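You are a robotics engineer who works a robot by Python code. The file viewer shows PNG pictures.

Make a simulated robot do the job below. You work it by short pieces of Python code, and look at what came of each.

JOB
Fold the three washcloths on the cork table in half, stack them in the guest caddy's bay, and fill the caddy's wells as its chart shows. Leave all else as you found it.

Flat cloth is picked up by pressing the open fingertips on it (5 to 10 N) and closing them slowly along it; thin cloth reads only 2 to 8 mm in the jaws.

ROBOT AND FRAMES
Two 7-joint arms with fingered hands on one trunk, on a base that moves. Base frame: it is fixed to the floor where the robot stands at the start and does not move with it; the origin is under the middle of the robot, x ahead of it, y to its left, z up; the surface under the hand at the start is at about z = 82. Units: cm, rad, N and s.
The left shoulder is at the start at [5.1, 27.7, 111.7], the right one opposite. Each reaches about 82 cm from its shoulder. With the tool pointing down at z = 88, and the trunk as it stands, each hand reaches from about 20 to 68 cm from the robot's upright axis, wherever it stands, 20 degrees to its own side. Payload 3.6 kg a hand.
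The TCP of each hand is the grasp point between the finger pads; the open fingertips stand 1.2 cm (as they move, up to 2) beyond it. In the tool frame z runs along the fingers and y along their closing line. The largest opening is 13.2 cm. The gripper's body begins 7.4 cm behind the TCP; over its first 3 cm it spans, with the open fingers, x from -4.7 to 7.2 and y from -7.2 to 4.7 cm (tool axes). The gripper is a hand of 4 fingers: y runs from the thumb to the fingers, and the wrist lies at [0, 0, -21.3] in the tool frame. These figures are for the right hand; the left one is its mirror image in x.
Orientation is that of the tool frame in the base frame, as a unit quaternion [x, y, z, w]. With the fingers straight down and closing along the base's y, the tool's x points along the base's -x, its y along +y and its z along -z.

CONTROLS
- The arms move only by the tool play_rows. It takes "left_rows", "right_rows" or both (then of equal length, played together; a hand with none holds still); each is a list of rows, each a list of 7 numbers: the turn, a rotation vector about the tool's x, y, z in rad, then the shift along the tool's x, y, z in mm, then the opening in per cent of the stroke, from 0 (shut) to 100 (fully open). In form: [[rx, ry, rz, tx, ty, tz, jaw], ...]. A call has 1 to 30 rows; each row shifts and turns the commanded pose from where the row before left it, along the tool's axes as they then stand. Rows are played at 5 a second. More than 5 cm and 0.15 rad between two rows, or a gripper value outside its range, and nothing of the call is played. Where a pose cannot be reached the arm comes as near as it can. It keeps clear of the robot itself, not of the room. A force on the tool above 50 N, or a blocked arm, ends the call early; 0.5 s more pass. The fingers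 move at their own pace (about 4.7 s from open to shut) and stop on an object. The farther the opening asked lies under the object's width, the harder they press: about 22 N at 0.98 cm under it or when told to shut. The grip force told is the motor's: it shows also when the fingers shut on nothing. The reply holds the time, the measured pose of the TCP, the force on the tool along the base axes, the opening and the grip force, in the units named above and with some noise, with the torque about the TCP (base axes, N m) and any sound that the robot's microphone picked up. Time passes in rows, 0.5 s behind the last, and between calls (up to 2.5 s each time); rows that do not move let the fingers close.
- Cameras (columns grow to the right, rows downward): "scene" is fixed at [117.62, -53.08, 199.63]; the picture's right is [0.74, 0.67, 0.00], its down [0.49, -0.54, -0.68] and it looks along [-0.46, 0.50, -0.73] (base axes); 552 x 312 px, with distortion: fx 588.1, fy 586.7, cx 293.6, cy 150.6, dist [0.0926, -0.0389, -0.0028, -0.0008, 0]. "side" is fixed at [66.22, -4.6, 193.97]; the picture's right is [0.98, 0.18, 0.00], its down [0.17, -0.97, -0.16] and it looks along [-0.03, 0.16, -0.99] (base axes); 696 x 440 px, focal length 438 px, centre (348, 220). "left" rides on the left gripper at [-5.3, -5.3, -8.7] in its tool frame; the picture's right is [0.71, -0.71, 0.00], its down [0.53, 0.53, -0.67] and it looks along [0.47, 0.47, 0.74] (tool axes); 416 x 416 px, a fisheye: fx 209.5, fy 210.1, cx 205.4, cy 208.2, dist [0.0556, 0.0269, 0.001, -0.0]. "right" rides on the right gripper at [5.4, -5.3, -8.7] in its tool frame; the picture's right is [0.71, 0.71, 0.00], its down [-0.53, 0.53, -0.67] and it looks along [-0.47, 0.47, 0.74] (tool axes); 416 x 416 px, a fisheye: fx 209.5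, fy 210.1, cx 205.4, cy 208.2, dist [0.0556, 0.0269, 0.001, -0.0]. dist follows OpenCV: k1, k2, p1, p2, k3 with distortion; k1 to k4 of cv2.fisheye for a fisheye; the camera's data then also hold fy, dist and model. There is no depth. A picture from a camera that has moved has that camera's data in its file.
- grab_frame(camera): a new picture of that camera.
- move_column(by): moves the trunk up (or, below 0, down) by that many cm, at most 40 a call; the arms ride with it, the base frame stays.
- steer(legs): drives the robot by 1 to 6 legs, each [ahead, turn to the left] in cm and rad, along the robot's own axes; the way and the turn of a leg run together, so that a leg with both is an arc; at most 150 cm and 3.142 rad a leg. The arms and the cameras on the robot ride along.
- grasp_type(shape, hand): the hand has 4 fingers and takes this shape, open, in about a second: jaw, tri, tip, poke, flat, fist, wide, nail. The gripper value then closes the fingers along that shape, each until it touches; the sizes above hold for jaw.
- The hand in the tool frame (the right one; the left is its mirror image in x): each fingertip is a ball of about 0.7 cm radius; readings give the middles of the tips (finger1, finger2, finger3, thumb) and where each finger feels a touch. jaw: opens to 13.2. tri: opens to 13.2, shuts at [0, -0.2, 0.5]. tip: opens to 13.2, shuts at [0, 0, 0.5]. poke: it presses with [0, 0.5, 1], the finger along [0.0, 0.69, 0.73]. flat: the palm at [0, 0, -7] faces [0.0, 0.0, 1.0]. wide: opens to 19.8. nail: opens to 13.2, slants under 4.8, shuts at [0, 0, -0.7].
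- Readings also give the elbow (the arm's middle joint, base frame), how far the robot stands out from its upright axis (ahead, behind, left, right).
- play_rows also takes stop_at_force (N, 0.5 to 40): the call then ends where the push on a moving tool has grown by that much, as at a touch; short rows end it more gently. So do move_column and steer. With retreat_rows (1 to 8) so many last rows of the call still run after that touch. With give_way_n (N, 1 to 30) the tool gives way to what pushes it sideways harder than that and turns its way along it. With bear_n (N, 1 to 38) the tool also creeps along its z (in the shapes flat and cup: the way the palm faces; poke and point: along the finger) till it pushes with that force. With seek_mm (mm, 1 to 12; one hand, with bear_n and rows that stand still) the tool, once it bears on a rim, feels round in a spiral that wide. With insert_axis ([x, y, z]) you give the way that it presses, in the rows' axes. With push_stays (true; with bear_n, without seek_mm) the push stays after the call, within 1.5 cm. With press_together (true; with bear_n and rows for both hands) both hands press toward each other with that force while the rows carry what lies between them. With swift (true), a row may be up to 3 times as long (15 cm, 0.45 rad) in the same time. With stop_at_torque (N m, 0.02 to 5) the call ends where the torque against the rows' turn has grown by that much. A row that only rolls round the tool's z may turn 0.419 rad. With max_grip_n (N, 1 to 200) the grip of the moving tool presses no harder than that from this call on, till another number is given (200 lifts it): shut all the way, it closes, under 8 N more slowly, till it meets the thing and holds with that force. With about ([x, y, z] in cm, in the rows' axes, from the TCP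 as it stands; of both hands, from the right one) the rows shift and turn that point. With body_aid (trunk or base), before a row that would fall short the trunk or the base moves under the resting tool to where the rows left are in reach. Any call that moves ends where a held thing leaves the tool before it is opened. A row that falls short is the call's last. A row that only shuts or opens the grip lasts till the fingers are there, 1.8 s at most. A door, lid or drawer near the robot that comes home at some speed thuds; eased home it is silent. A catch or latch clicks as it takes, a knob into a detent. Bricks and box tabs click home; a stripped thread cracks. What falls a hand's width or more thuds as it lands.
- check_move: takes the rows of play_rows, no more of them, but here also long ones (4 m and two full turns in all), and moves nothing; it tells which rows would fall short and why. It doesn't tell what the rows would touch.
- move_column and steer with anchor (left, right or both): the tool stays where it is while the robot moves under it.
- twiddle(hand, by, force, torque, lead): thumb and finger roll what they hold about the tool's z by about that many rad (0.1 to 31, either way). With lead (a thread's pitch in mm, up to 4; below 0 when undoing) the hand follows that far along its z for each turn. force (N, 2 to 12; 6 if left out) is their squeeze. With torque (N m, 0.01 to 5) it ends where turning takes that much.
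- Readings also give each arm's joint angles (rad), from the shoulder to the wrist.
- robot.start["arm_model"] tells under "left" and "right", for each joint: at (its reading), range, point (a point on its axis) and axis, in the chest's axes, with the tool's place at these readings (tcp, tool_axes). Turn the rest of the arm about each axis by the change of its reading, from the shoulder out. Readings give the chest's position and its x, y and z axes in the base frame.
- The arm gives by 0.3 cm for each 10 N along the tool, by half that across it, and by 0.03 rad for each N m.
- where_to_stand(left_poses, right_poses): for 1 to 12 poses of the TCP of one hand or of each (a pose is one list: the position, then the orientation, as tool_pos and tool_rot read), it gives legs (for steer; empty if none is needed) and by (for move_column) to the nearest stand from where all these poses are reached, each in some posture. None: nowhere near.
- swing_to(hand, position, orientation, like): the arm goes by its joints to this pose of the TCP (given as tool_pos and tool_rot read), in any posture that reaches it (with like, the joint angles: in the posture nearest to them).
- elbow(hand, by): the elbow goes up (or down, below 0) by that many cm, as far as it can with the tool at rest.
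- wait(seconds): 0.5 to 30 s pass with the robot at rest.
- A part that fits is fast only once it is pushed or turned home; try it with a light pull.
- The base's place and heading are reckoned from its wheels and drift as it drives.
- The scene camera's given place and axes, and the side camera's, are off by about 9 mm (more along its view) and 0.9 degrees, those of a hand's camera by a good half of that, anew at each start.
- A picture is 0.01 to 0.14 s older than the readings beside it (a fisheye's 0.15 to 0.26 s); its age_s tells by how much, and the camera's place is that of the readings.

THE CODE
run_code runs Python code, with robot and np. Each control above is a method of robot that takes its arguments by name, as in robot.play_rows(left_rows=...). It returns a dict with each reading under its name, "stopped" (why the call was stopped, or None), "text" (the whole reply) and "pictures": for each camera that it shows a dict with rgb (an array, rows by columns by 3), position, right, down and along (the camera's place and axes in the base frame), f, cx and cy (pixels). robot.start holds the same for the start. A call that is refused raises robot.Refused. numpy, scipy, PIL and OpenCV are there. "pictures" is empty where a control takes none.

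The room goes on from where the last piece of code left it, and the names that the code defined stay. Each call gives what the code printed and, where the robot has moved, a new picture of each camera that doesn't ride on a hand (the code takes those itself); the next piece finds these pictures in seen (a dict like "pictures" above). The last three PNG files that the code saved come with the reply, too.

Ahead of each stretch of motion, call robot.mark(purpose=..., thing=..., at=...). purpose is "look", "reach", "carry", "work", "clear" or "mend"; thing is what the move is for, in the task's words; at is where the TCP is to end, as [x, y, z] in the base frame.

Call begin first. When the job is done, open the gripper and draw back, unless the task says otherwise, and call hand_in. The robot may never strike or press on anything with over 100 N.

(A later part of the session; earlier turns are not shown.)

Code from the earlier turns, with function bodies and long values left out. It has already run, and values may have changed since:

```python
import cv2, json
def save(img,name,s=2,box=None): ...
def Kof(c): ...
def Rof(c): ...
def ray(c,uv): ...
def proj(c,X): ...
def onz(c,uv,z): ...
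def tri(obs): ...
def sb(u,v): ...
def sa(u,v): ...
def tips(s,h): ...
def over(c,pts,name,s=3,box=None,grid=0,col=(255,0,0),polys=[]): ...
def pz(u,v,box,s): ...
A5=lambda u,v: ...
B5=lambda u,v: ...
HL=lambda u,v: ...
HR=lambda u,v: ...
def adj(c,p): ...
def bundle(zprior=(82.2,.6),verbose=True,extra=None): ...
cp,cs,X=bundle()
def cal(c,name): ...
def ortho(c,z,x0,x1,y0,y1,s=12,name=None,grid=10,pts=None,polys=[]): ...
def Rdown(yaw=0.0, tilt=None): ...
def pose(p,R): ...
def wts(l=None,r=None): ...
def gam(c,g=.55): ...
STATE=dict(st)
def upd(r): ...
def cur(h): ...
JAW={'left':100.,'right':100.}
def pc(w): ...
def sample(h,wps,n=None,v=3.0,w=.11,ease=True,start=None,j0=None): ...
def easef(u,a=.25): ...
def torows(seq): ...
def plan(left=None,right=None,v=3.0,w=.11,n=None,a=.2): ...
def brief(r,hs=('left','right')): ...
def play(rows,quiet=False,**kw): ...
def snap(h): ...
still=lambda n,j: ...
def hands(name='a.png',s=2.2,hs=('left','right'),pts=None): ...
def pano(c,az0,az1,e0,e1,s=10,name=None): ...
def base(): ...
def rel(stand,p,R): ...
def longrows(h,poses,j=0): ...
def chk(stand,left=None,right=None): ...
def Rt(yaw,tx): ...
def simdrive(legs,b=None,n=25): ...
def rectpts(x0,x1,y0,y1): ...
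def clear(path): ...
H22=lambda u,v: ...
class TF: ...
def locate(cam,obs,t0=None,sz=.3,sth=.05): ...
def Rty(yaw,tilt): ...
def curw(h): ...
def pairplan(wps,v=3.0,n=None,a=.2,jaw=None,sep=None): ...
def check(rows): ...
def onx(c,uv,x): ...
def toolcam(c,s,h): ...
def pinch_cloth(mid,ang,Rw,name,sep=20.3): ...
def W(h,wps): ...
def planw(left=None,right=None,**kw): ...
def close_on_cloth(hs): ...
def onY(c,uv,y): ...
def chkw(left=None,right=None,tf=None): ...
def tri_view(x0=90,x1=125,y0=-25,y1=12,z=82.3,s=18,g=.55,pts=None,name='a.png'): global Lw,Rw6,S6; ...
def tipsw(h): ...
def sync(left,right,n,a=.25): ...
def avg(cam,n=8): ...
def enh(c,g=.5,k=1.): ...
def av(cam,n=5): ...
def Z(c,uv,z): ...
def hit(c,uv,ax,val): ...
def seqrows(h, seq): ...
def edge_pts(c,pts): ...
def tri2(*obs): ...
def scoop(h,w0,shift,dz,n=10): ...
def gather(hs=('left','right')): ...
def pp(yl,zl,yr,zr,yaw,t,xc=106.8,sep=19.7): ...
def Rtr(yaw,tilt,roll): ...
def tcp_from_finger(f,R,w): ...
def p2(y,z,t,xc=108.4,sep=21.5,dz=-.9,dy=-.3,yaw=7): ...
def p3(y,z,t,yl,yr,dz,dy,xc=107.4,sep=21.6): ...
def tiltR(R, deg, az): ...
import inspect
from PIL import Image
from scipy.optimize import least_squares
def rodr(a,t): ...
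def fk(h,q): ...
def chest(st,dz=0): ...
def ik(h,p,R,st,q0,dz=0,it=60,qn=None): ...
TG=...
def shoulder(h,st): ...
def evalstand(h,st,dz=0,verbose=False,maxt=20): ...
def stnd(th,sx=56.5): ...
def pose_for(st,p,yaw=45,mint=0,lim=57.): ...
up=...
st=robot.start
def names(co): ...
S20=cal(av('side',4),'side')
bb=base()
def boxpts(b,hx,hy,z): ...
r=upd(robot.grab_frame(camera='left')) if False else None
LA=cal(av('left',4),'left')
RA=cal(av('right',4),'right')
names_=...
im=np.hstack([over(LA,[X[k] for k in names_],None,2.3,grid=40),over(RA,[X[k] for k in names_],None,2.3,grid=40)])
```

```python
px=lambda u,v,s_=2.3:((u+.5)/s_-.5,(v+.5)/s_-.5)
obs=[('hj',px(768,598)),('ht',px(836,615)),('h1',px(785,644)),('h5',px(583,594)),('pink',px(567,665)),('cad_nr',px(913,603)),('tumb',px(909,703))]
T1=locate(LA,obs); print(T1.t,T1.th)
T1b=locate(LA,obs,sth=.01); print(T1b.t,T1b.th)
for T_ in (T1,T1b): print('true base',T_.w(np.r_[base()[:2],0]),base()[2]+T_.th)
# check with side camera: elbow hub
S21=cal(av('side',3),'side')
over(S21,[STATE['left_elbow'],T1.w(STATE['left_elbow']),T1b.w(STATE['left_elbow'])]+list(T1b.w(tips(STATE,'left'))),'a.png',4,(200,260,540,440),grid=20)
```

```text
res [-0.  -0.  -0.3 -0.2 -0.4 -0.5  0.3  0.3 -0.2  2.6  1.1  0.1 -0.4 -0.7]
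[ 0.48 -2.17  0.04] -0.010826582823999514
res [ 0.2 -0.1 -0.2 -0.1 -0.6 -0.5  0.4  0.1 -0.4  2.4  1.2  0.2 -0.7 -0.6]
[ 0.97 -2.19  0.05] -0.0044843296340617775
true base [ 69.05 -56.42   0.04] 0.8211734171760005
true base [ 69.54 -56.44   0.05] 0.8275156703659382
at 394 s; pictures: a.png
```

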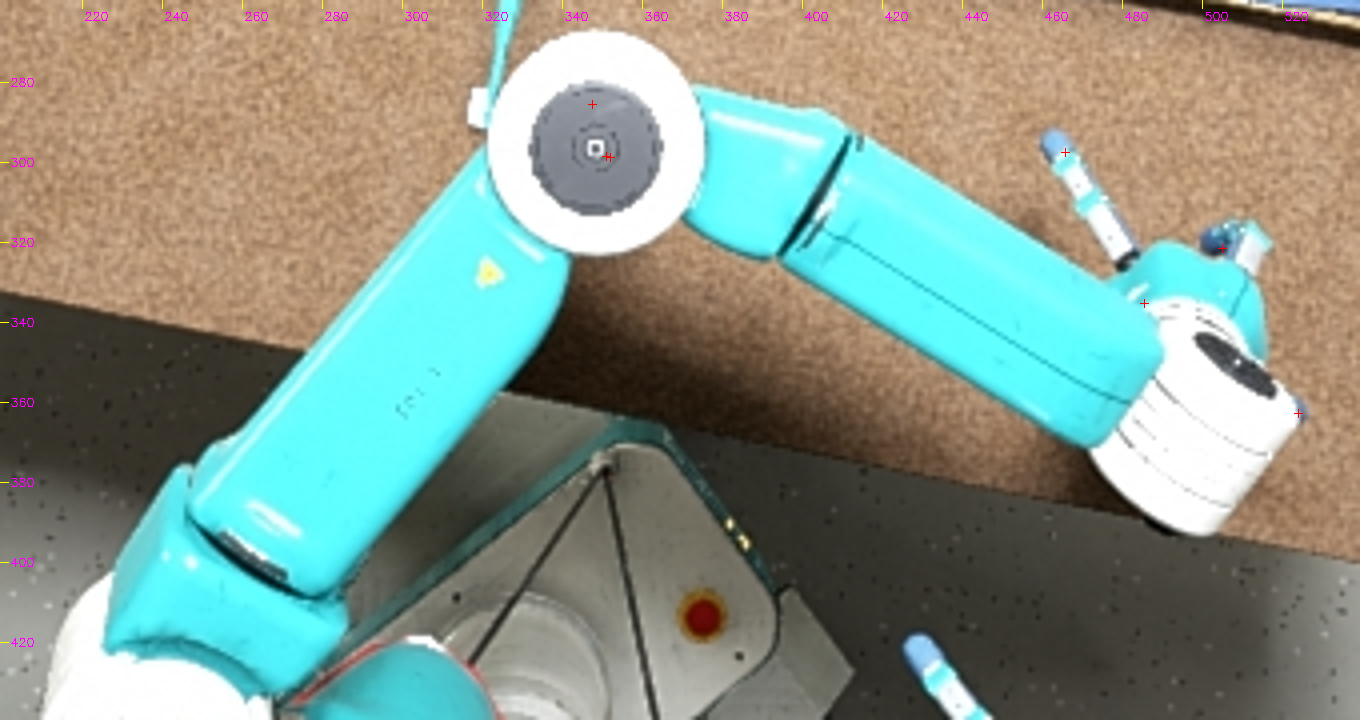

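```python
bt=np.array([68.8,-56.0,.826])
def torob(p): 
    d=np.array(p[:2])-bt[:2]; c_,s_=np.cos(bt[2]),np.sin(bt[2]); return np.round([c_*d[0]+s_*d[1],-s_*d[0]+c_*d[1]],1)
for z_ in (86,90,95): print('chest corner',z_,Z(S21,(303,418.5),z_).round(1),torob(Z(S21,(303,418.5),z_)))
for z_ in (25,30,35): print('anchor',z_,Z(S21,(350,376),z_).round(1),torob(Z(S21,(350,376),z_)))
print('cable end',Z(S21,(317,423),88).round(1),torob(Z(S21,(317,423),88)),Z(S21,(363,440),75).round(1),torob(Z(S21,(363,440),75)))
print('table edge',Z(S21,(350,363),82.1))
for d_,t_ in ((13,0),(15,0),(14,.15)):
    sb=simdrive([[d_,t_]],bt)[-1]; print('---',sb.round(2),shoulder('left',sb).round(1))
    for a_,b_ in (('pink','h4'),('lid','hd'),('purple','h5'),('green','h1'),('yellow','h1'),('tb','hd')):
        R1_,t1=pose_for(sb,TG[a_]); R2_,t2=pose_for(sb,TG[b_]); R_=R1_ if t1>=t2 else R2_
        print(a_,round(t1),round(t2),end='')
        chk(sb,left=[((70,15,98),R_),(up(TG[a_]),R_),(TG[a_],R_),(up(TG[a_]),R_),(up(TG[b_]),R_),(TG[b_],R_)])
```

```text
chest corner 86 [ 61.  -35.8  86. ] [ 9.6 19.5]
chest corner 90 [ 61.2 -34.7  90. ] [10.5 20.1]
chest corner 95 [ 61.4 -33.3  95. ] [11.7 20.9]
anchor 25 [ 72.5 -35.   25. ] [17.9 11.5]
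anchor 30 [ 72.3 -34.2  30. ] [18.4 12.2]
anchor 35 [ 72.1 -33.3  35. ] [18.9 13. ]
cable end [ 64.4 -35.6  88. ] [12. 17.] [ 76.6 -41.3  75. ] [16.1  4.3]
table edge [ 69.82 -22.1   82.1 ]
--- [ 77.61 -46.44   0.83] [ 60.5 -24.  111.7]
pink 14 0   ['every row is in reach']
lid 20 0   ['every row is in reach']
purple 0 0   ['every row is in reach']
green 0 0   ['every row is in reach']
yellow 0 0   ['every row is in reach']
tb 0 0   ['every row is in reach']
--- [ 78.97 -44.97   0.83] [ 61.9 -22.6 111.7]
pink 9 0   ['every row is in reach']
lid 18 0   ['every row is in reach']
purple 0 0   ['every row is in reach']
green 0 0   ['every row is in reach']
yellow 0 0   ['every row is in reach']
tb 0 0   ['left hand would fall short: row 2, 3, 4, 6 (row 2: joint 4 at its end (1 is at the shoulder); short by 2.0 cm and 0.0 rad; another posture of the arm reaches the last pose; with body_aid the robot looks for a place from which the rows are in reach)']
--- [ 77.48 -45.03   0.98] [ 57.2 -25.4 111.7]
pink 22 0   ['every row is in reach']
lid 19 0   ['every row is in reach']
purple 0 6   ['every row is in reach']
green 0 0   ['every row is in reach']
yellow 0 0   ['every row is in reach']
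tb 0 0   ['every row is in reach']
at 394 s; pictures: scene, side
```

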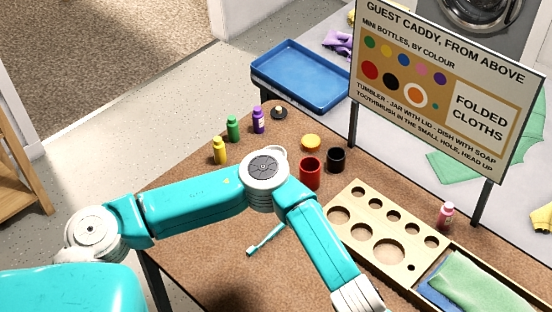

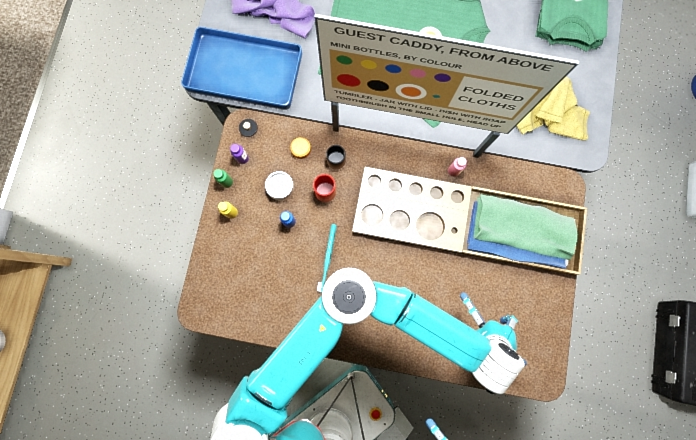

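```python
r=upd(robot.steer(legs=[[13,0]])); print(r['stopped'],base())
r=upd(robot.grasp_type(shape='jaw',hand='left')); JAW['left']=100.
brief(r,['left']); print(r['left_fingertips'])
```

```text
None [ 77.   -44.51   0.83]
t 396.8 stopped: None
  left pos [107.56, 4.75, 94.02] rot [0.328, 0.925, 0.179, 0.064] F [0.0, 0.1, 0.3] w 13.05 gf 0.0 elb [74.42, 5.69, 114.79]
[[-7.25, 0.04, 0.45], [-0.02, 7.04, 0.6], [7.45, -0.03, 0.46], [0.1, -7.17, 0.61]]
at 397 s; pictures: scene, side
```

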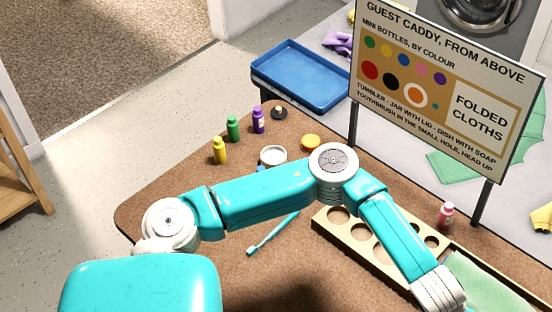

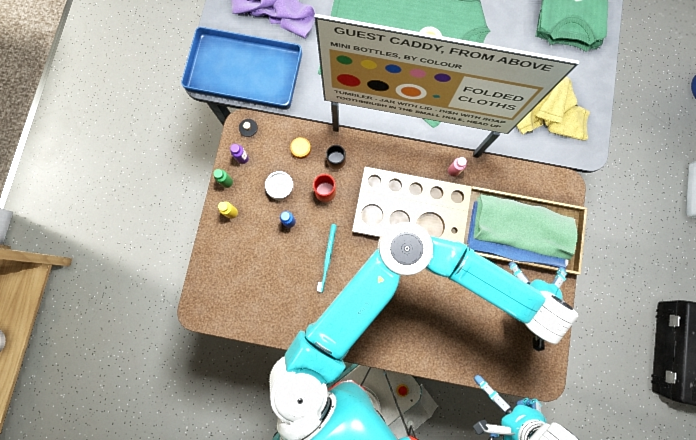

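```python
LB=cal(av('left',4),'left')
T0=TF([.5,-2,0],-.008)
over(T0.cam(LB),[X[k] for k in names_],'a.png',3.5,(100,130,416,416),grid=20)
print(base(),STATE['left_joint angles'])
```

```text
[ 77.   -44.52   0.83] [1.602, 0.684, -1.325, 1.545, -1.841, 1.414, -1.864]
at 397 s; pictures: a.png
```

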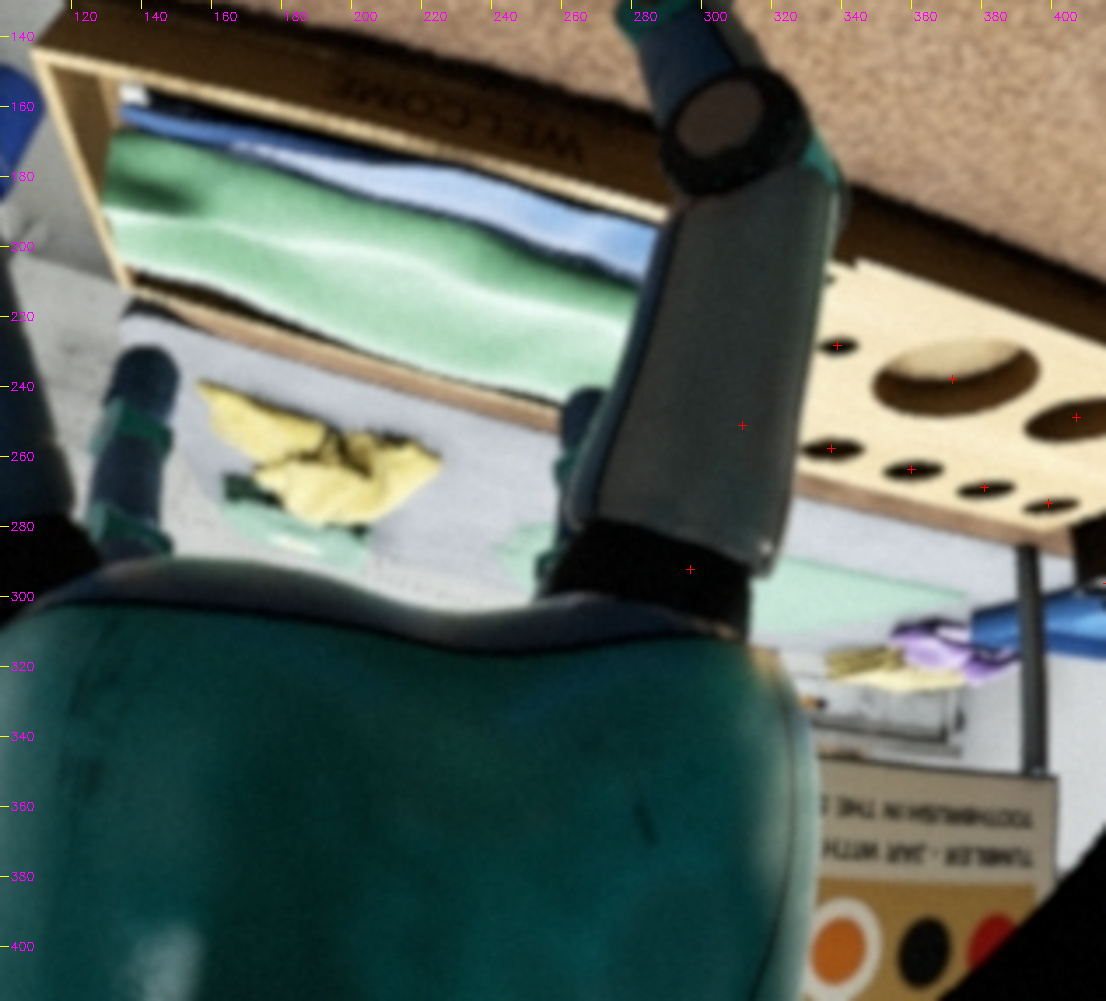

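```python
TFS={'left':T0,'right':T0}
def circ(c,r,n=48,z=None):
    a=np.linspace(0,2*np.pi,n,endpoint=False); c=np.array(c,float)
    return np.c_[c[0]+r*np.cos(a),c[1]+r*np.sin(a),np.full(n,c[2] if z is None else z)]
HR={'h1':1.7,'h2':1.7,'h3':1.7,'h4':1.7,'h5':1.7,'ht':2.8,'hj':2.6,'hd':3.65,'h_small':.8}
def tcp(G,R,back=0.): return np.array(G,float)-(0.5+back)*R.apply([0,0,1])
def wcam(n=4): return TFS['left'].cam(cal(av('left',n),'left'))
Rp=tiltR(Rty(0,0),15,252)
G=np.r_[X['pink'][:2],87.2]
hov=tcp(G,Rp,5.6)
rows=planw(left=[((92,19,95.5),Rp,50),(hov,Rp,pc(5.5))],v=3.2)
print(len(rows['left_rows']),hov)
if check(rows):
    robot.mark(purpose='reach',thing='pink bottle',at=[float(x) for x in TFS['left'].o(tcp(G,Rp))])
    r=play(rows)
```

```text
20 [88.12 29.93 93.09]
['every row is in reach']
t 401.3 stopped: None
  left pos [87.06, 31.99, 93.06] rot [-0.003, 0.991, 0.124, 0.042] F [0.0, 0.0, 0.4] w 5.35 gf 0.1 elb [62.09, 9.21, 113.5]
  + left joints allow a turn about the tool's z of [0.873, -5.061]
at 401 s; pictures: scene, side
```

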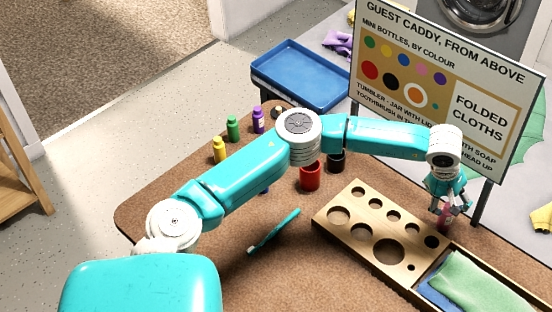

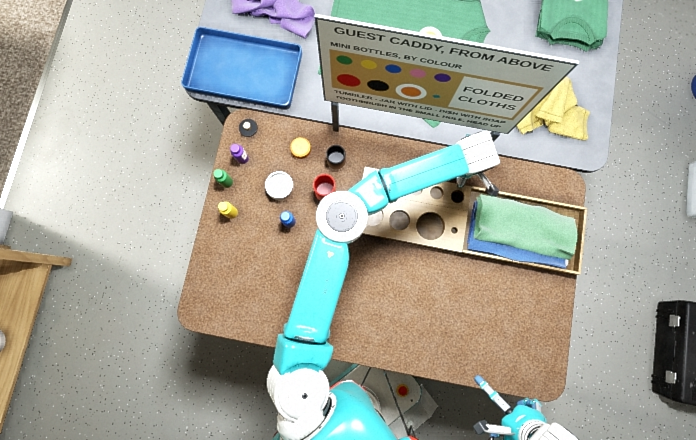

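```python
c1=wcam()
def botpolys(p,z0=82.15): return [circ(p,1.5,z=z0),circ(p,1.5,z=z0+6.3),circ(p,.95,z=z0+8.01)]
over(c1,tipsw('left'),'a.png',3,(40,40,416,340),grid=20,polys=botpolys(X['pink'])+[circ(X[k],HR[k]) for k in HR])
print(curw('left')[0],tipsw('left'))
```

```text
[88.17 29.91 93.06] [[91.67 30.01 92.82]
 [88.13 33.39 93.4 ]
 [84.87 30.09 92.17]
 [88.21 26.7  91.61]]
at 401 s; pictures: a.png
```

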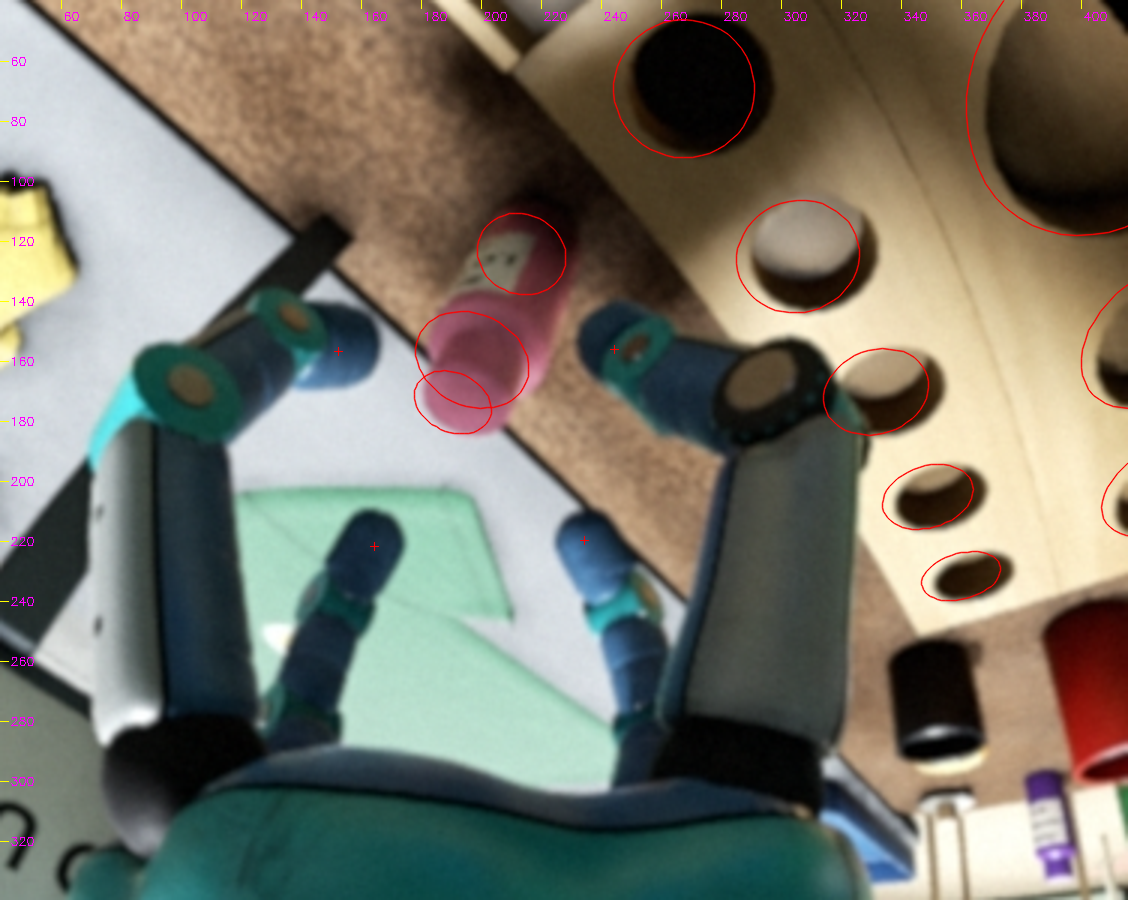

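```python
from scipy.ndimage import map_coordinates, gaussian_filter1d
def edges(c,ctr,r,win=7,n=60,pol=1,chan=None,test=None,thr=3.):
    """edge points of a horizontal circle; pol=1: outside brighter"""
    p=proj(c,circ(ctr,r,n)); p2=proj(c,circ(ctr,r*1.05,n)); t=np.roll(p,-1,0)-np.roll(p,1,0); nr=np.c_[t[:,1],-t[:,0]]; nr/=np.linalg.norm(nr,axis=1)[:,None]
    nr*=np.sign((nr*(p2-p)).sum(1))[:,None]
    rgb=c['rgb'].astype(float); I=rgb@np.array(chan if chan is not None else [.4,.45,.15])
    ss=np.arange(-win,win+.01,.25); out=[]
    for i in range(n):
        q=p[i]+ss[:,None]*nr[i]
        if q.min()<2 or q.max()>413 or np.hypot(*(q-207).T).max()>245: continue
        pr=map_coordinates(I,[q[:,1],q[:,0]],order=1); g=gaussian_filter1d(pr,2.5,order=1,mode='nearest')*4*pol
        k=int(np.argmax(g))
        if k<2 or k>len(ss)-3 or g[k]<thr: continue
        d=(g[k-1]-g[k+1])/(2*(g[k-1]-2*g[k]+g[k+1])+1e-9); e=p[i]+(ss[k]+.25*d)*nr[i]
        if test:
            o=e+3.5*nr[i]; j=e-3*nr[i]
            col=lambda u:np.array([map_coordinates(rgb[...,a],[[u[1]],[u[0]]],order=1)[0] for a in range(3)])
            if not test(col(j),col(o)): continue
        out.append((i,e,nr[i]))
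    return out
def deck(ci,co): return co[0]>=co[1]*.98 and co[1]>co[2]*1.08 and co[1]>.72*co[0] and ci[0]>=ci[2]*.9-2 and ci[0]>=ci[1]*.9-2
def fitholes(craw,T,keys=None,wins=(8,4,2.5),sth=.01,sz=.5,name='a.png',box=(40,0,416,340),s=3,polys=[],pts=None,show=True):
    keys=keys or list(HR); n=60
    c0=np.r_[T.w(cur('left')[0])[:2],0]
    x=np.zeros(5)
    def camx(x):
        return TF(x[:3],x[3],c0).cam(T.cam(craw))
    for win in wins:
        c=camx(x); E=[(k,edges(c,X[k],HR[k],min(win,.6*np.ptp(proj(c,circ(X[k],HR[k])),axis=0).min()),n,test=deck)) for k in keys]; E=[(k,e) for k,e in E if len(e)>=8]
        P3=np.vstack([circ(X[k],HR[k],n)[[a[0] for a in e]] for k,e in E]); U=np.vstack([[a[1] for a in e] for k,e in E]); N=np.vstack([[a[2] for a in e] for k,e in E])
        def res(x): return np.r_[((proj(camx(x),P3)-U)*N).sum(1)+x[4],x[2]/sz,x[3]/sth*2,x[4]/.3]
        so=least_squares(res,x,loss='cauchy',f_scale=.7); x=so.x
    rr=so.fun[:-3]; print('fit d',x.round(3),'mad %.2f'%np.median(np.abs(rr)),[(k,len(e)) for k,e in E])
    D=TF(x[:3],x[3],c0); Tn=TF(D.w(T.w(T.c))-T.c,T.th+x[3],T.c)
    if show:
        im=over(Tn.cam(craw),pts,None,s,box,grid=20,polys=[circ(X[k],HR[k]) for k in keys]+list(polys))
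        for u in U: cv2.circle(im,(int((u[0]-box[0]+.5)*s),int((u[1]-box[1]+.5)*s)),1,(0,255,0),-1)
        Image.fromarray(im).save(name)
    return Tn,E
c1r=cal(av('left',6),'left')
T2,E=fitholes(c1r,T0,polys=botpolys(X['pink']))
print(T2.t,T2.th)
c1=T2.cam(c1r)
for k,e in E:
    Q=np.array([Z(c1,a[1],X[k][2]) for a in e])[:,:2]
    so=least_squares(lambda x:np.linalg.norm(Q-x[:2],axis=1)-x[2],np.r_[X[k][:2],HR[k]],loss='cauchy',f_scale=.05); print(k,(so.x[:2]-X[k][:2]).round(2),so.x[2].round(2))
```

```text
fit d [ 0.16  0.42 -0.12 -0.    0.06] mad 0.21 [('h1', 60), ('h2', 60), ('h3', 46), ('h4', 47), ('h5', 60), ('hj', 14), ('hd', 23)]
[ 0.46 -1.55 -0.12] -0.010544076376948559
h1 [-0.03 -0.04] 1.65
h2 [0.01 0.01] 1.69
h3 [ 0.01 -0.  ] 1.71
h4 [ 0.06 -0.02] 1.74
h5 [-0.    0.02] 1.73
hj [-0.04 -0.09] 2.7
hd [-0.05  0.  ] 3.66
at 401 s; pictures: a.png
```

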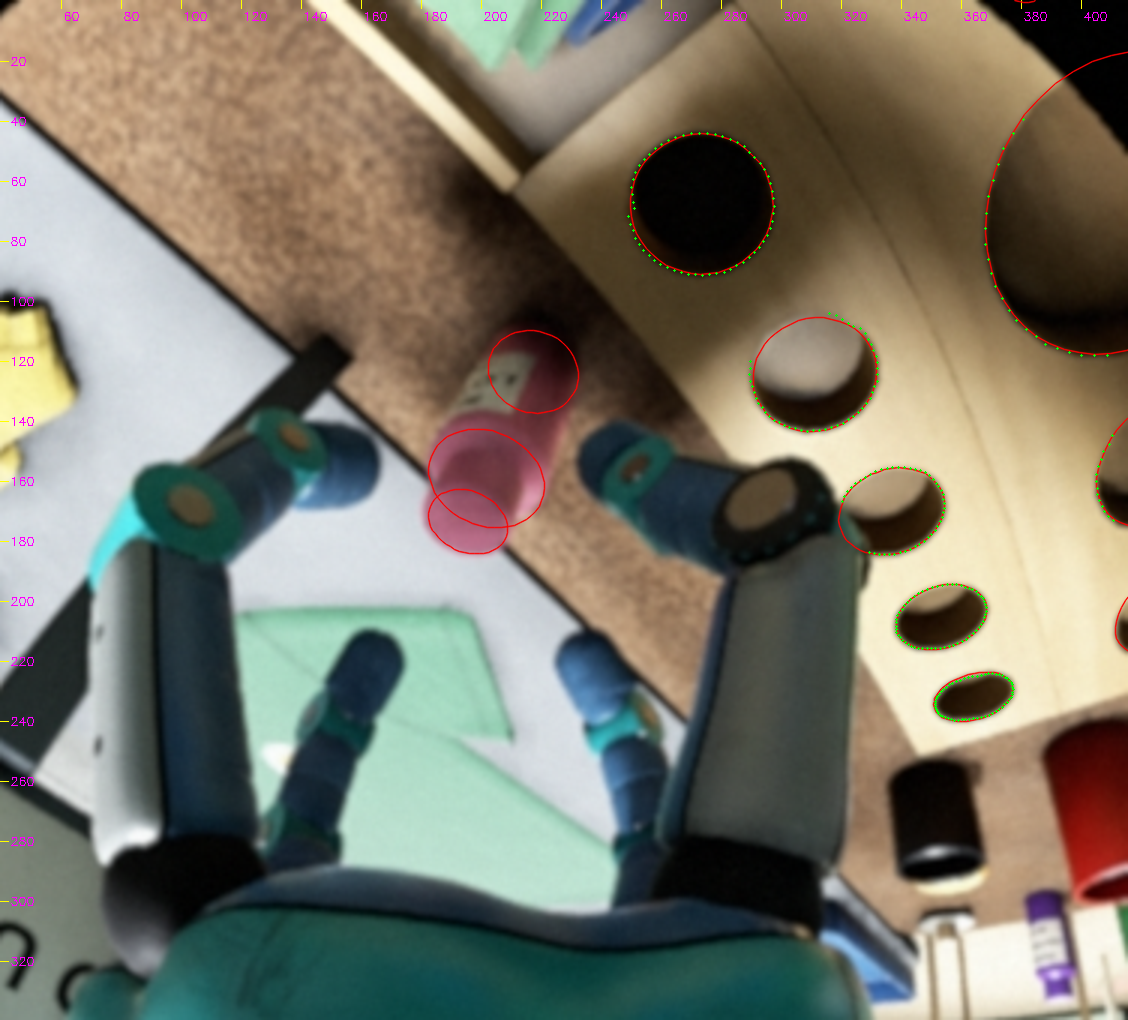

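```python
TFS['left']=T2
p=X['pink']
im=np.hstack([over(gam(c1,.6),None,None,9,(165,95,245,195),grid=10),over(gam(c1,.6),None,None,9,(165,95,245,195),polys=[circ(p,1.45,z=82.2),circ(p,1.45,z=87.9),circ(p,.95,z=90.16),circ(p,.95,z=88.7)])])
Image.fromarray(im).save('a.png')
```

```text
at 401 s; pictures: a.png
```

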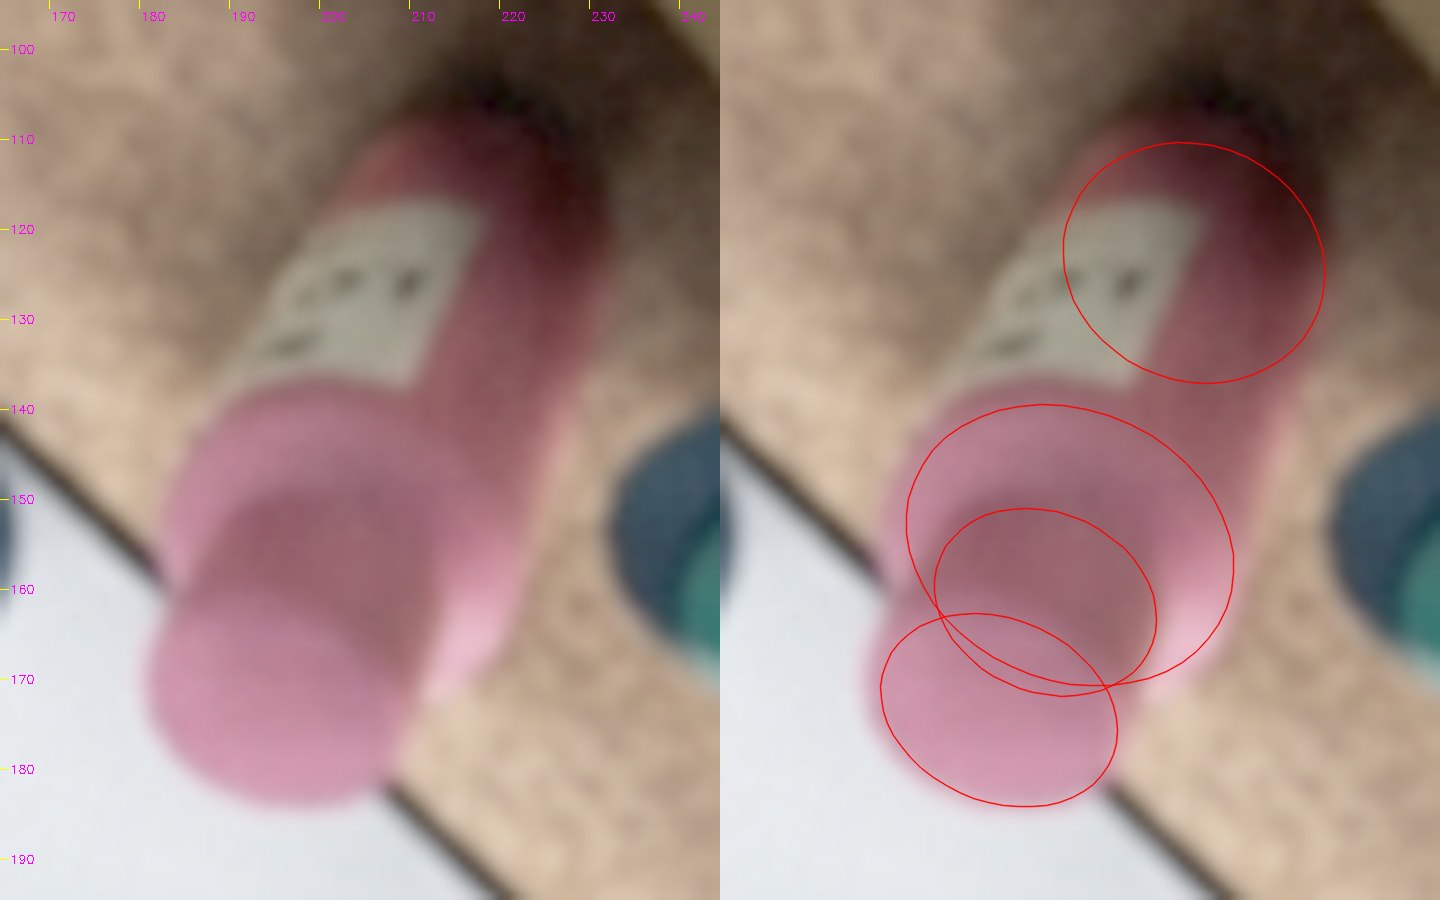

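```python
def rayof(c,uv):
    o=np.array(c['position'],float); d=Z(c,uv,o[2]-5)-o; return o,d/np.linalg.norm(d)
def side_res(c,uv,xy,r):
    o,d=rayof(c,uv); n=np.array([-d[1],d[0]]); n/=np.linalg.norm(n); return abs((np.array(xy)-o[:2])@n)-r
def rim_res(c,uv,xy,r,z): return np.linalg.norm(Z(c,uv,z)[:2]-xy)-r
def f_(x):
    xy=x[:2];R_,zb,rc,zc=x[2:]
    return [side_res(c1,u,xy,R_) for u in((196,125.5),(188,139),(200,118.5),(231,128),(228,141),(222.5,162))]+[rim_res(c1,u,xy,R_,82.17) for u in((218,106.5),(208,109.5),(229,112))]+[rim_res(c1,u,xy,R_,zb) for u in((203,136.5),(193,138),(212,140),(216,171))]+[rim_res(c1,u,xy,rc,zc) for u in((180.5,171),(198,184.4),(209.5,174),(194,162),(186,180.5),(207,181))]
so=least_squares(f_,[p[0],p[1],1.5,87.9,1,90.16]); print(so.x.round(2),so.fun.round(2))
```

```text
[88.76 31.25  1.58 88.2   1.   90.41] [-0.01 -0.02  0.02 -0.14 -0.05  0.01  0.02 -0.06  0.    0.06  0.    0.03  0.11  0.   -0.02  0.05 -0.04  0.01  0.  ]
at 401 s; pictures: none, as the robot has not moved
```

```python
G=np.array([88.70,31.32,87.0])
rows=planw(left=[(tcp(G,Rp),Rp,pc(5.0))],v=1.3)
rows['left_rows']+=still(1,0.)
print(len(rows['left_rows']))
robot.mark(purpose='reach',thing='pink bottle',at=[float(x) for x in TFS['left'].o(tcp(G,Rp))])
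r=play(rows,max_grip_n=7)
print(r['left_fingertips'],tipsw('left'))
```

```text
7
t 404.1 stopped: None
  left pos [87.35, 32.86, 87.58] rot [-0.006, 0.992, 0.122, 0.037] F [0.1, 0.0, 0.3] w 2.62 gf 7.0 elb [63.62, 9.09, 110.82]
  + left_touch [[-1.67, 0.0, 0.48], [0.0, 1.78, 0.42], [1.51, 0.0, 0.48], [0.0, -1.5, 0.58]]
  + left joints allow a turn about the tool's z of [0.873, -5.061]
[[-1.98, 0.04, 0.56], [0.01, 2.23, 0.52], [1.97, -0.02, 0.5], [0.03, -1.97, 0.54]] [[90.65 31.36 87.08]
 [88.63 33.49 87.49]
 [86.7  31.31 86.82]
 [88.66 29.42 86.46]]
at 404 s; pictures: scene, side
```

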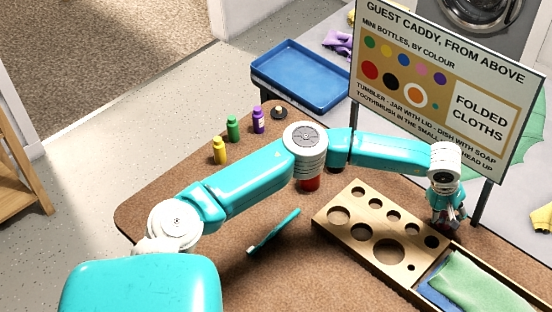

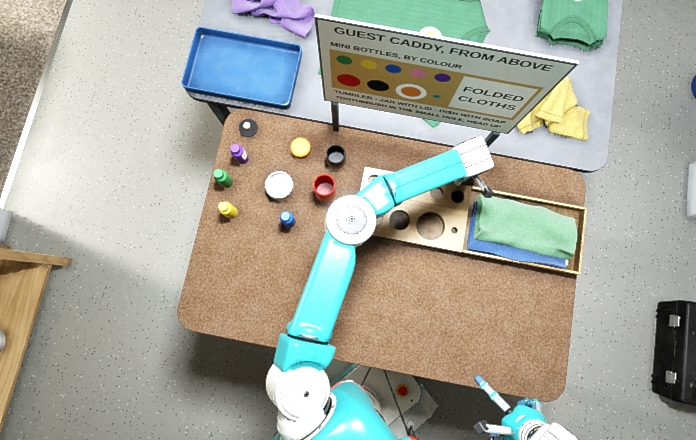

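```python
def botpolys(p,z0=82.15): return [circ(p,1.52,z=z0),circ(p,1.52,z=z0+5.95),circ(p,1.0,z=z0+8.15)]
c2r=cal(av('left',5),'left')
T3,E=fitholes(c2r,T2,polys=botpolys(G),pts=tipsw('left'),box=(60,0,416,330))
print(T3.w(cur('left')[0])-T2.w(cur('left')[0]))
```

```text
fit d [-0.05  0.04 -0.13  0.    0.11] mad 0.27 [('h1', 30), ('h2', 57), ('h3', 60), ('h4', 46), ('h5', 60)]
[-0.05  0.04 -0.13]
at 404 s; pictures: a.png
```

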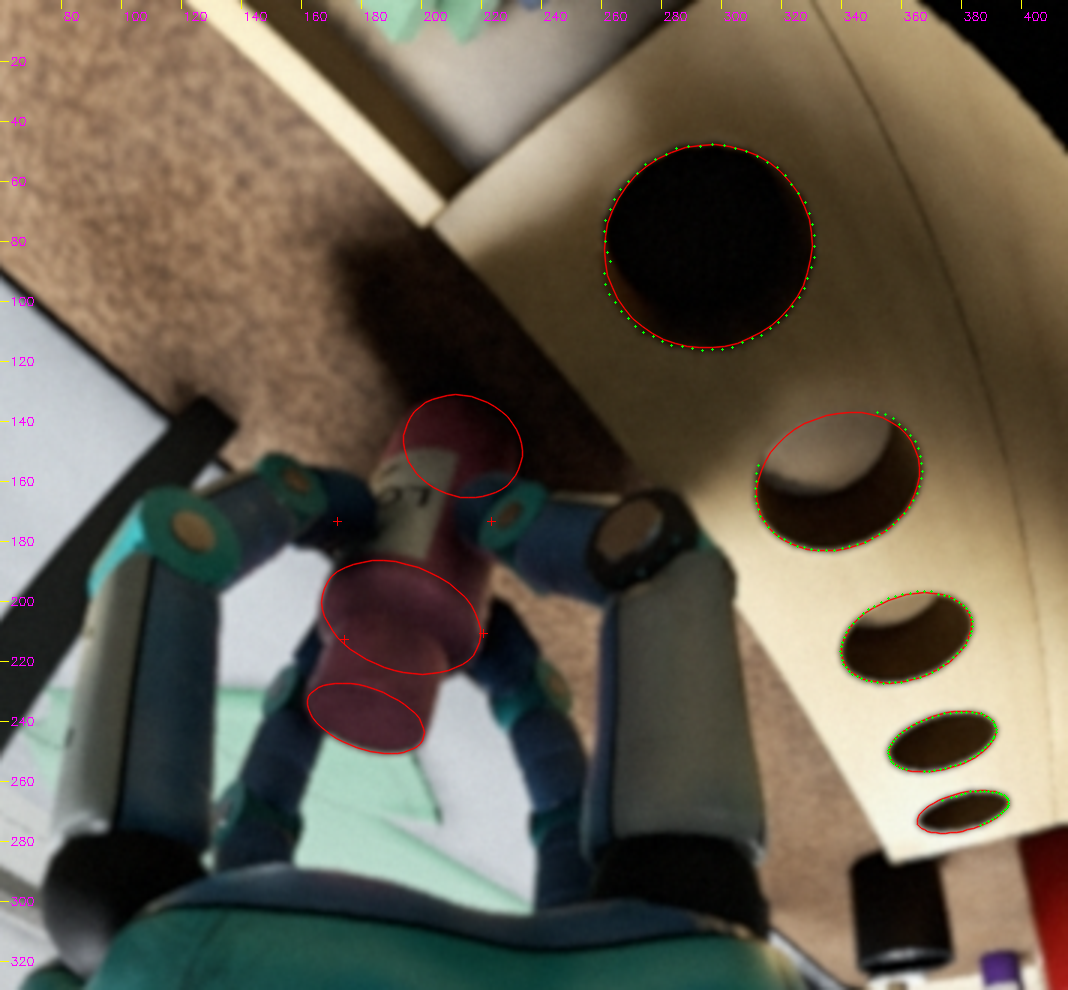

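```python
TFS['left']=T3
HELD={}
def hold(B,ax=(0,0,1)):
    p,R=curw('left'); HELD['B']=R.inv().apply(np.array(B,float)-p); HELD['ax']=R.inv().apply(np.array(ax,float)); HELD['R']=R
def heldw():
    p,R=curw('left'); return p+R.apply(HELD['B']),R.apply(HELD['ax'])
def tcp_for(B,R=None):
    R=R or HELD['R']; return np.array(B,float)-R.apply(HELD['B'])
def heldpolys(prof):
    B,ax=heldw(); u=np.cross(ax,[0,1,0]); u/=np.linalg.norm(u); v=np.cross(ax,u); a=np.linspace(0,2*np.pi,48,endpoint=False)
    return [B+h*ax+r*(np.cos(a)[:,None]*u+np.sin(a)[:,None]*v) for r,h in prof]
BOTP=[(1.52,0),(1.52,5.95),(1.0,8.15)]
hold([88.70,31.32,82.15]); R_=HELD['R']
rows=planw(left=[(tcp_for([88.6,31.1,84.6]),R_,0),(tcp_for([87.0,28.4,86.1]),R_,0),(tcp_for([*X['h4'][:2],85.3]),R_,0)],v=1.6)
print(len(rows['left_rows']))
robot.mark(purpose='carry',thing='pink bottle to the fourth well',at=[float(x) for x in TFS['left'].o(tcp_for([*X['h4'][:2],82.4]))])
r=play(rows)
```

```text
9
t 406.2 stopped: None
  left pos [83.19, 25.49, 90.68] rot [-0.007, 0.992, 0.121, 0.038] F [0.1, 0.2, 0.0] w 2.66 gf 6.5 elb [55.11, 8.9, 113.69]
  + left_touch [[-1.62, -0.03, 0.5], [-0.08, 1.79, 0.42], [1.53, 0.05, 0.6], [0.01, -1.52, 0.57]]
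  + left joints allow a turn about the tool's z of [1.047, -4.887]
at 406 s; pictures: scene, side
```

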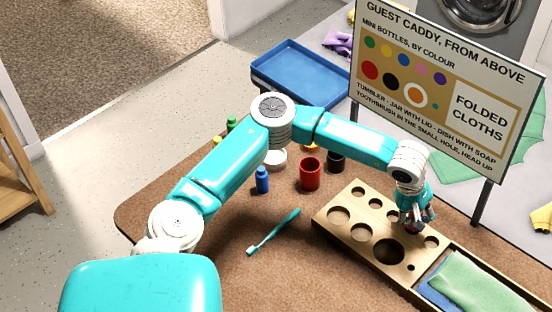

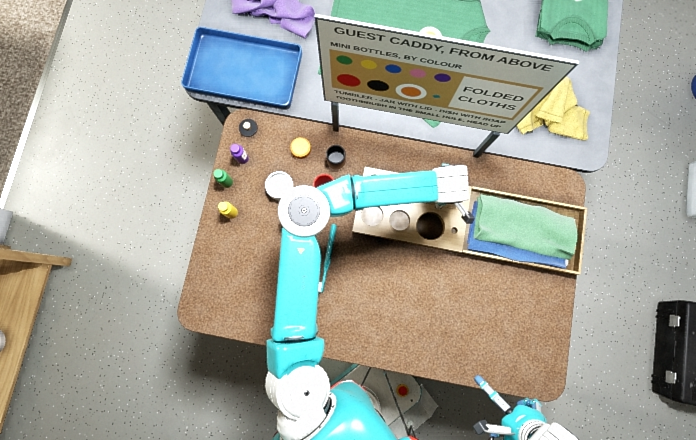

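```python
c3r=cal(av('left',5),'left')
T4,E=fitholes(c3r,T3,show=False); TFS['left']=T4; c3=T4.cam(c3r)
print(heldw(),X['h4'])
over(gam(c3,.6),None,'a.png',6,(130,80,330,270),grid=10,polys=heldpolys(BOTP)+[circ(X[k],HR[k]) for k in HR])
```

```text
fit d [0.01 0.19 0.26 0.   0.29] mad 0.28 [('h1', 26), ('h4', 40), ('h5', 45), ('ht', 60), ('hj', 60), ('hd', 60)]
(array([84.49, 24.18, 85.51]), array([-0.,  0.,  1.])) [84.42 24.02 84.49]
at 406 s; pictures: a.png
```

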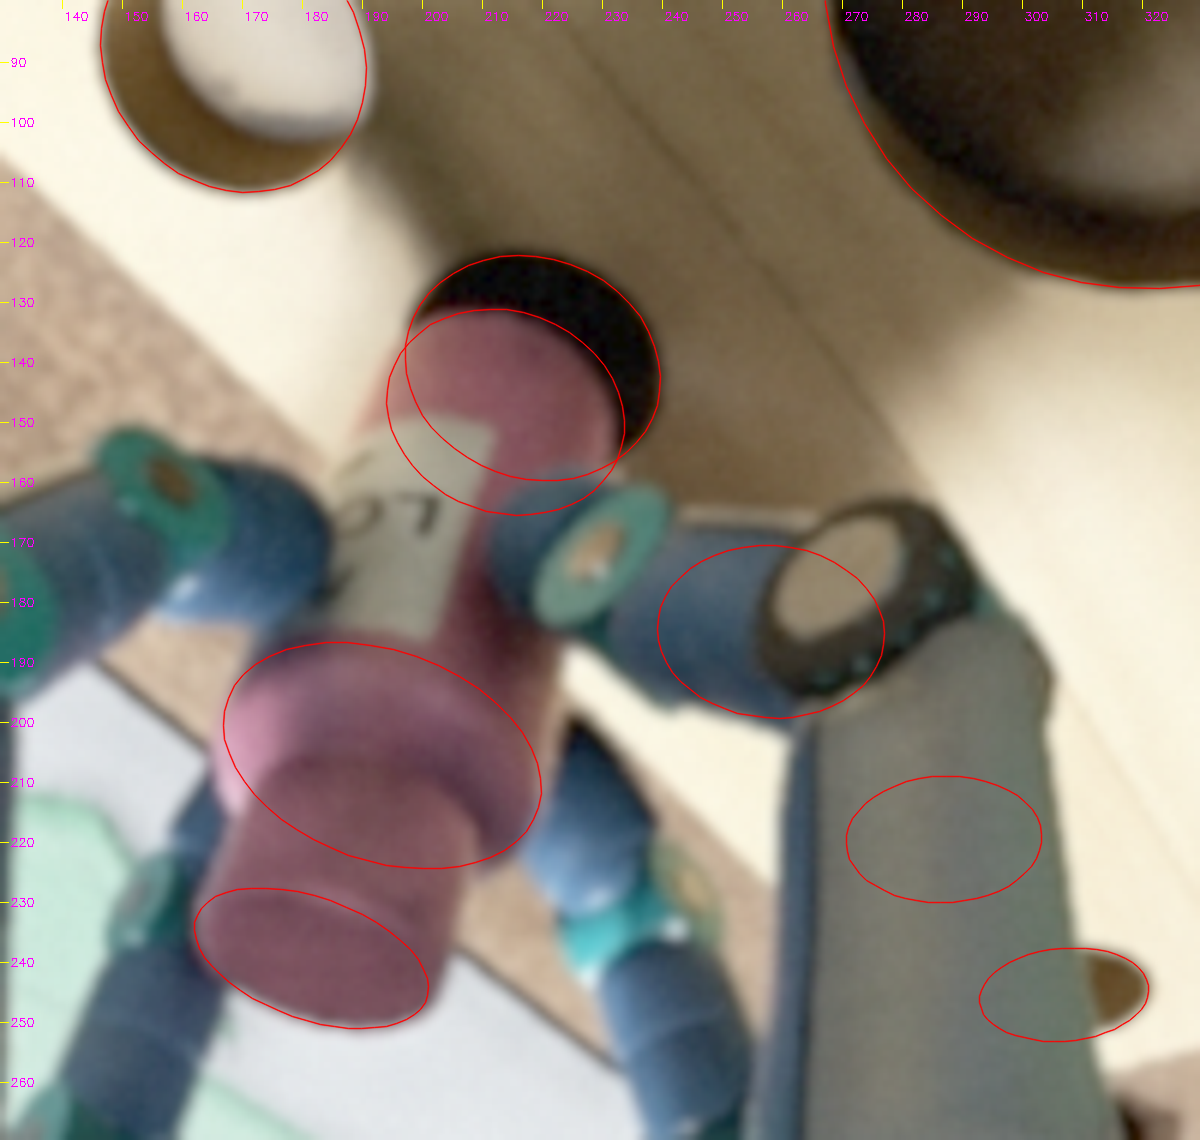

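```python
def insert(xy,zs,F=3.,j=0.):
    R=HELD['R']; seq=[(tcp_for([xy[0],xy[1],z]),R,j) for z in zs]
    r=play({'left_rows':seqrows('left',seq)},quiet=True,stop_at_force=F)
    print('t',r['time_s'],'stopped',r['stopped'],'F',r['left_contact_force'],'w',r['left_gripper_width'],'foot',heldw()[0].round(2),[ (k,r[k]) for k in r if k not in st and 'allow' not in k])
    return r
HELD['B']=HELD['B']+HELD['R'].inv().apply([.05,.05,0])
r=insert(X['h4'][:2],[85.15,84.85,84.6,84.35,84.05,83.65,83.25,82.9,82.65,82.45,82.3,82.15,82.0])
```

```text
t 407.5 stopped stopped in row 4 (left hand): the force on the tool changed by as much as was asked; the commanded pose now lies on the row's line, as far along as the tool got F [0.9, -1.2, -0.4] w 2.69 foot [84.43 24.05 85.02] [('left_touch', [[-1.58, 0.05, 0.58], [-0.06, 1.75, 0.35], [1.53, -0.01, 0.45], [-0.03, -1.46, 0.62]]), ('stopped in row 4 (left hand)', "the force on the tool changed by as much as was asked; the commanded pose now lies on the row's line, as far along as the tool got")]
at 407 s; pictures: scene, side
```

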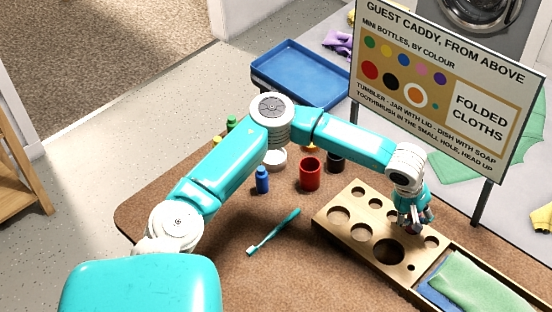

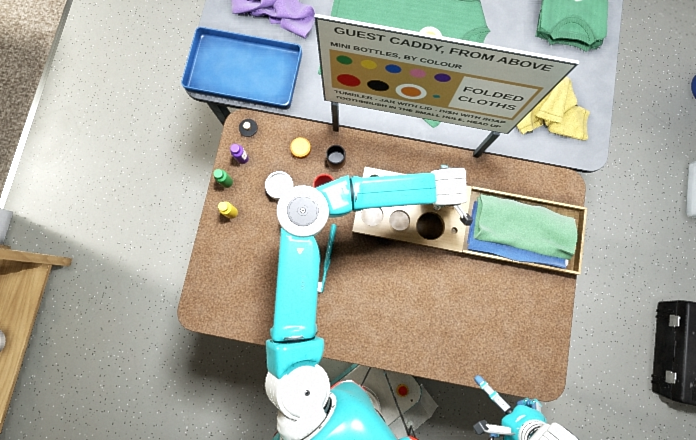

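```python
c4r=cal(av('left',6),'left')
T5,E=fitholes(c4r,T4,show=False); c4=T5.cam(c4r)
TFS['left']=T5
print(heldw(),X['h4'],r['text'])
im=np.hstack([over(gam(c4,.6),None,None,8,(150,105,260,260),grid=10),over(gam(c4,.6),None,None,8,(150,105,260,260),polys=heldpolys(BOTP)+[circ(X[k],HR[k]) for k in HR])])
Image.fromarray(im).save('a.png')
```

```text
fit d [-0.1  -0.24 -0.12 -0.    0.3 ] mad 0.28 [('h1', 22), ('h3', 13), ('h4', 32), ('h5', 48), ('ht', 60), ('hj', 60), ('hd', 60)]
(array([84.33, 23.81, 84.91]), array([-0.  , -0.01,  1.  ])) [84.42 24.02 84.49] time_s: 407.5
left_tool_pos: [83.09, 25.27, 90.19]
left_tool_rot: [-0.002, 0.991, 0.125, 0.038]
left_contact_force: [0.9, -1.2, -0.4]
left_wrist_torque: [-0.05, -0.01, 0.02]
left_gripper_width: 2.69
left_gripper_force: 7.4
left_shape: jaw
left_fingertips: [[-1.98, 0.04, 0.56], [0.01, 2.23, 0.52], [1.97, -0.02, 0.5], [0.03, -1.97, 0.54]]
left_touch: [[-1.58, 0.05, 0.58], [-0.06, 1.75, 0.35], [1.53, -0.01, 0.45], [-0.03, -1.46, 0.62]]
left_joint angles: [1.302, 1.283, -1.244, 1.546, -1.714, 1.328, -1.82]
left_elbow: [54.8, 8.78, 113.61]
right_tool_pos: [102.62, -22.66, 100.95]
right_tool_rot: [0.358, 0.934, -0.001, 0.002]
right_contact_force: [-0.1, -0.4, 0.1]
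right_wrist_torque: [0.05, -0.01, -0.01]
right_gripper_width: 5.92
right_gripper_force: 0.1
right_shape: tip
right_fingertips: [[9.49, -0.05, -0.82], [0.01, 3.69, 0.46], [-9.52, 0.01, -0.99], [0.04, -3.56, 0.52]]
right_joint angles: [1.885, 0.675, -1.297, 1.976, 1.92, -1.508, 1.682]
right_elbow: [124.4, -41.6, 123.3]
left joints allow a turn about the tool's z of: [1.047, -4.887]
trunk travel left (down, up): [-37.8, 29.8]
robot x, y, heading: [77.0, -44.51, 0.828]
stands out: [60.0, 26.0, 59.0, 38.0]
chest position: [77.89, -43.6, 110.03]
chest axes: [[0.6735, 0.7375, -0.049], [-0.7384, 0.6744, 0.0], [0.033, 0.0362, 0.9988]]
stopped in row 4 (left hand): the force on the tool changed by as much as was asked; the commanded pose now lies on the row's line, as far along as the tool got
at 407 s; pictures: a.png
```

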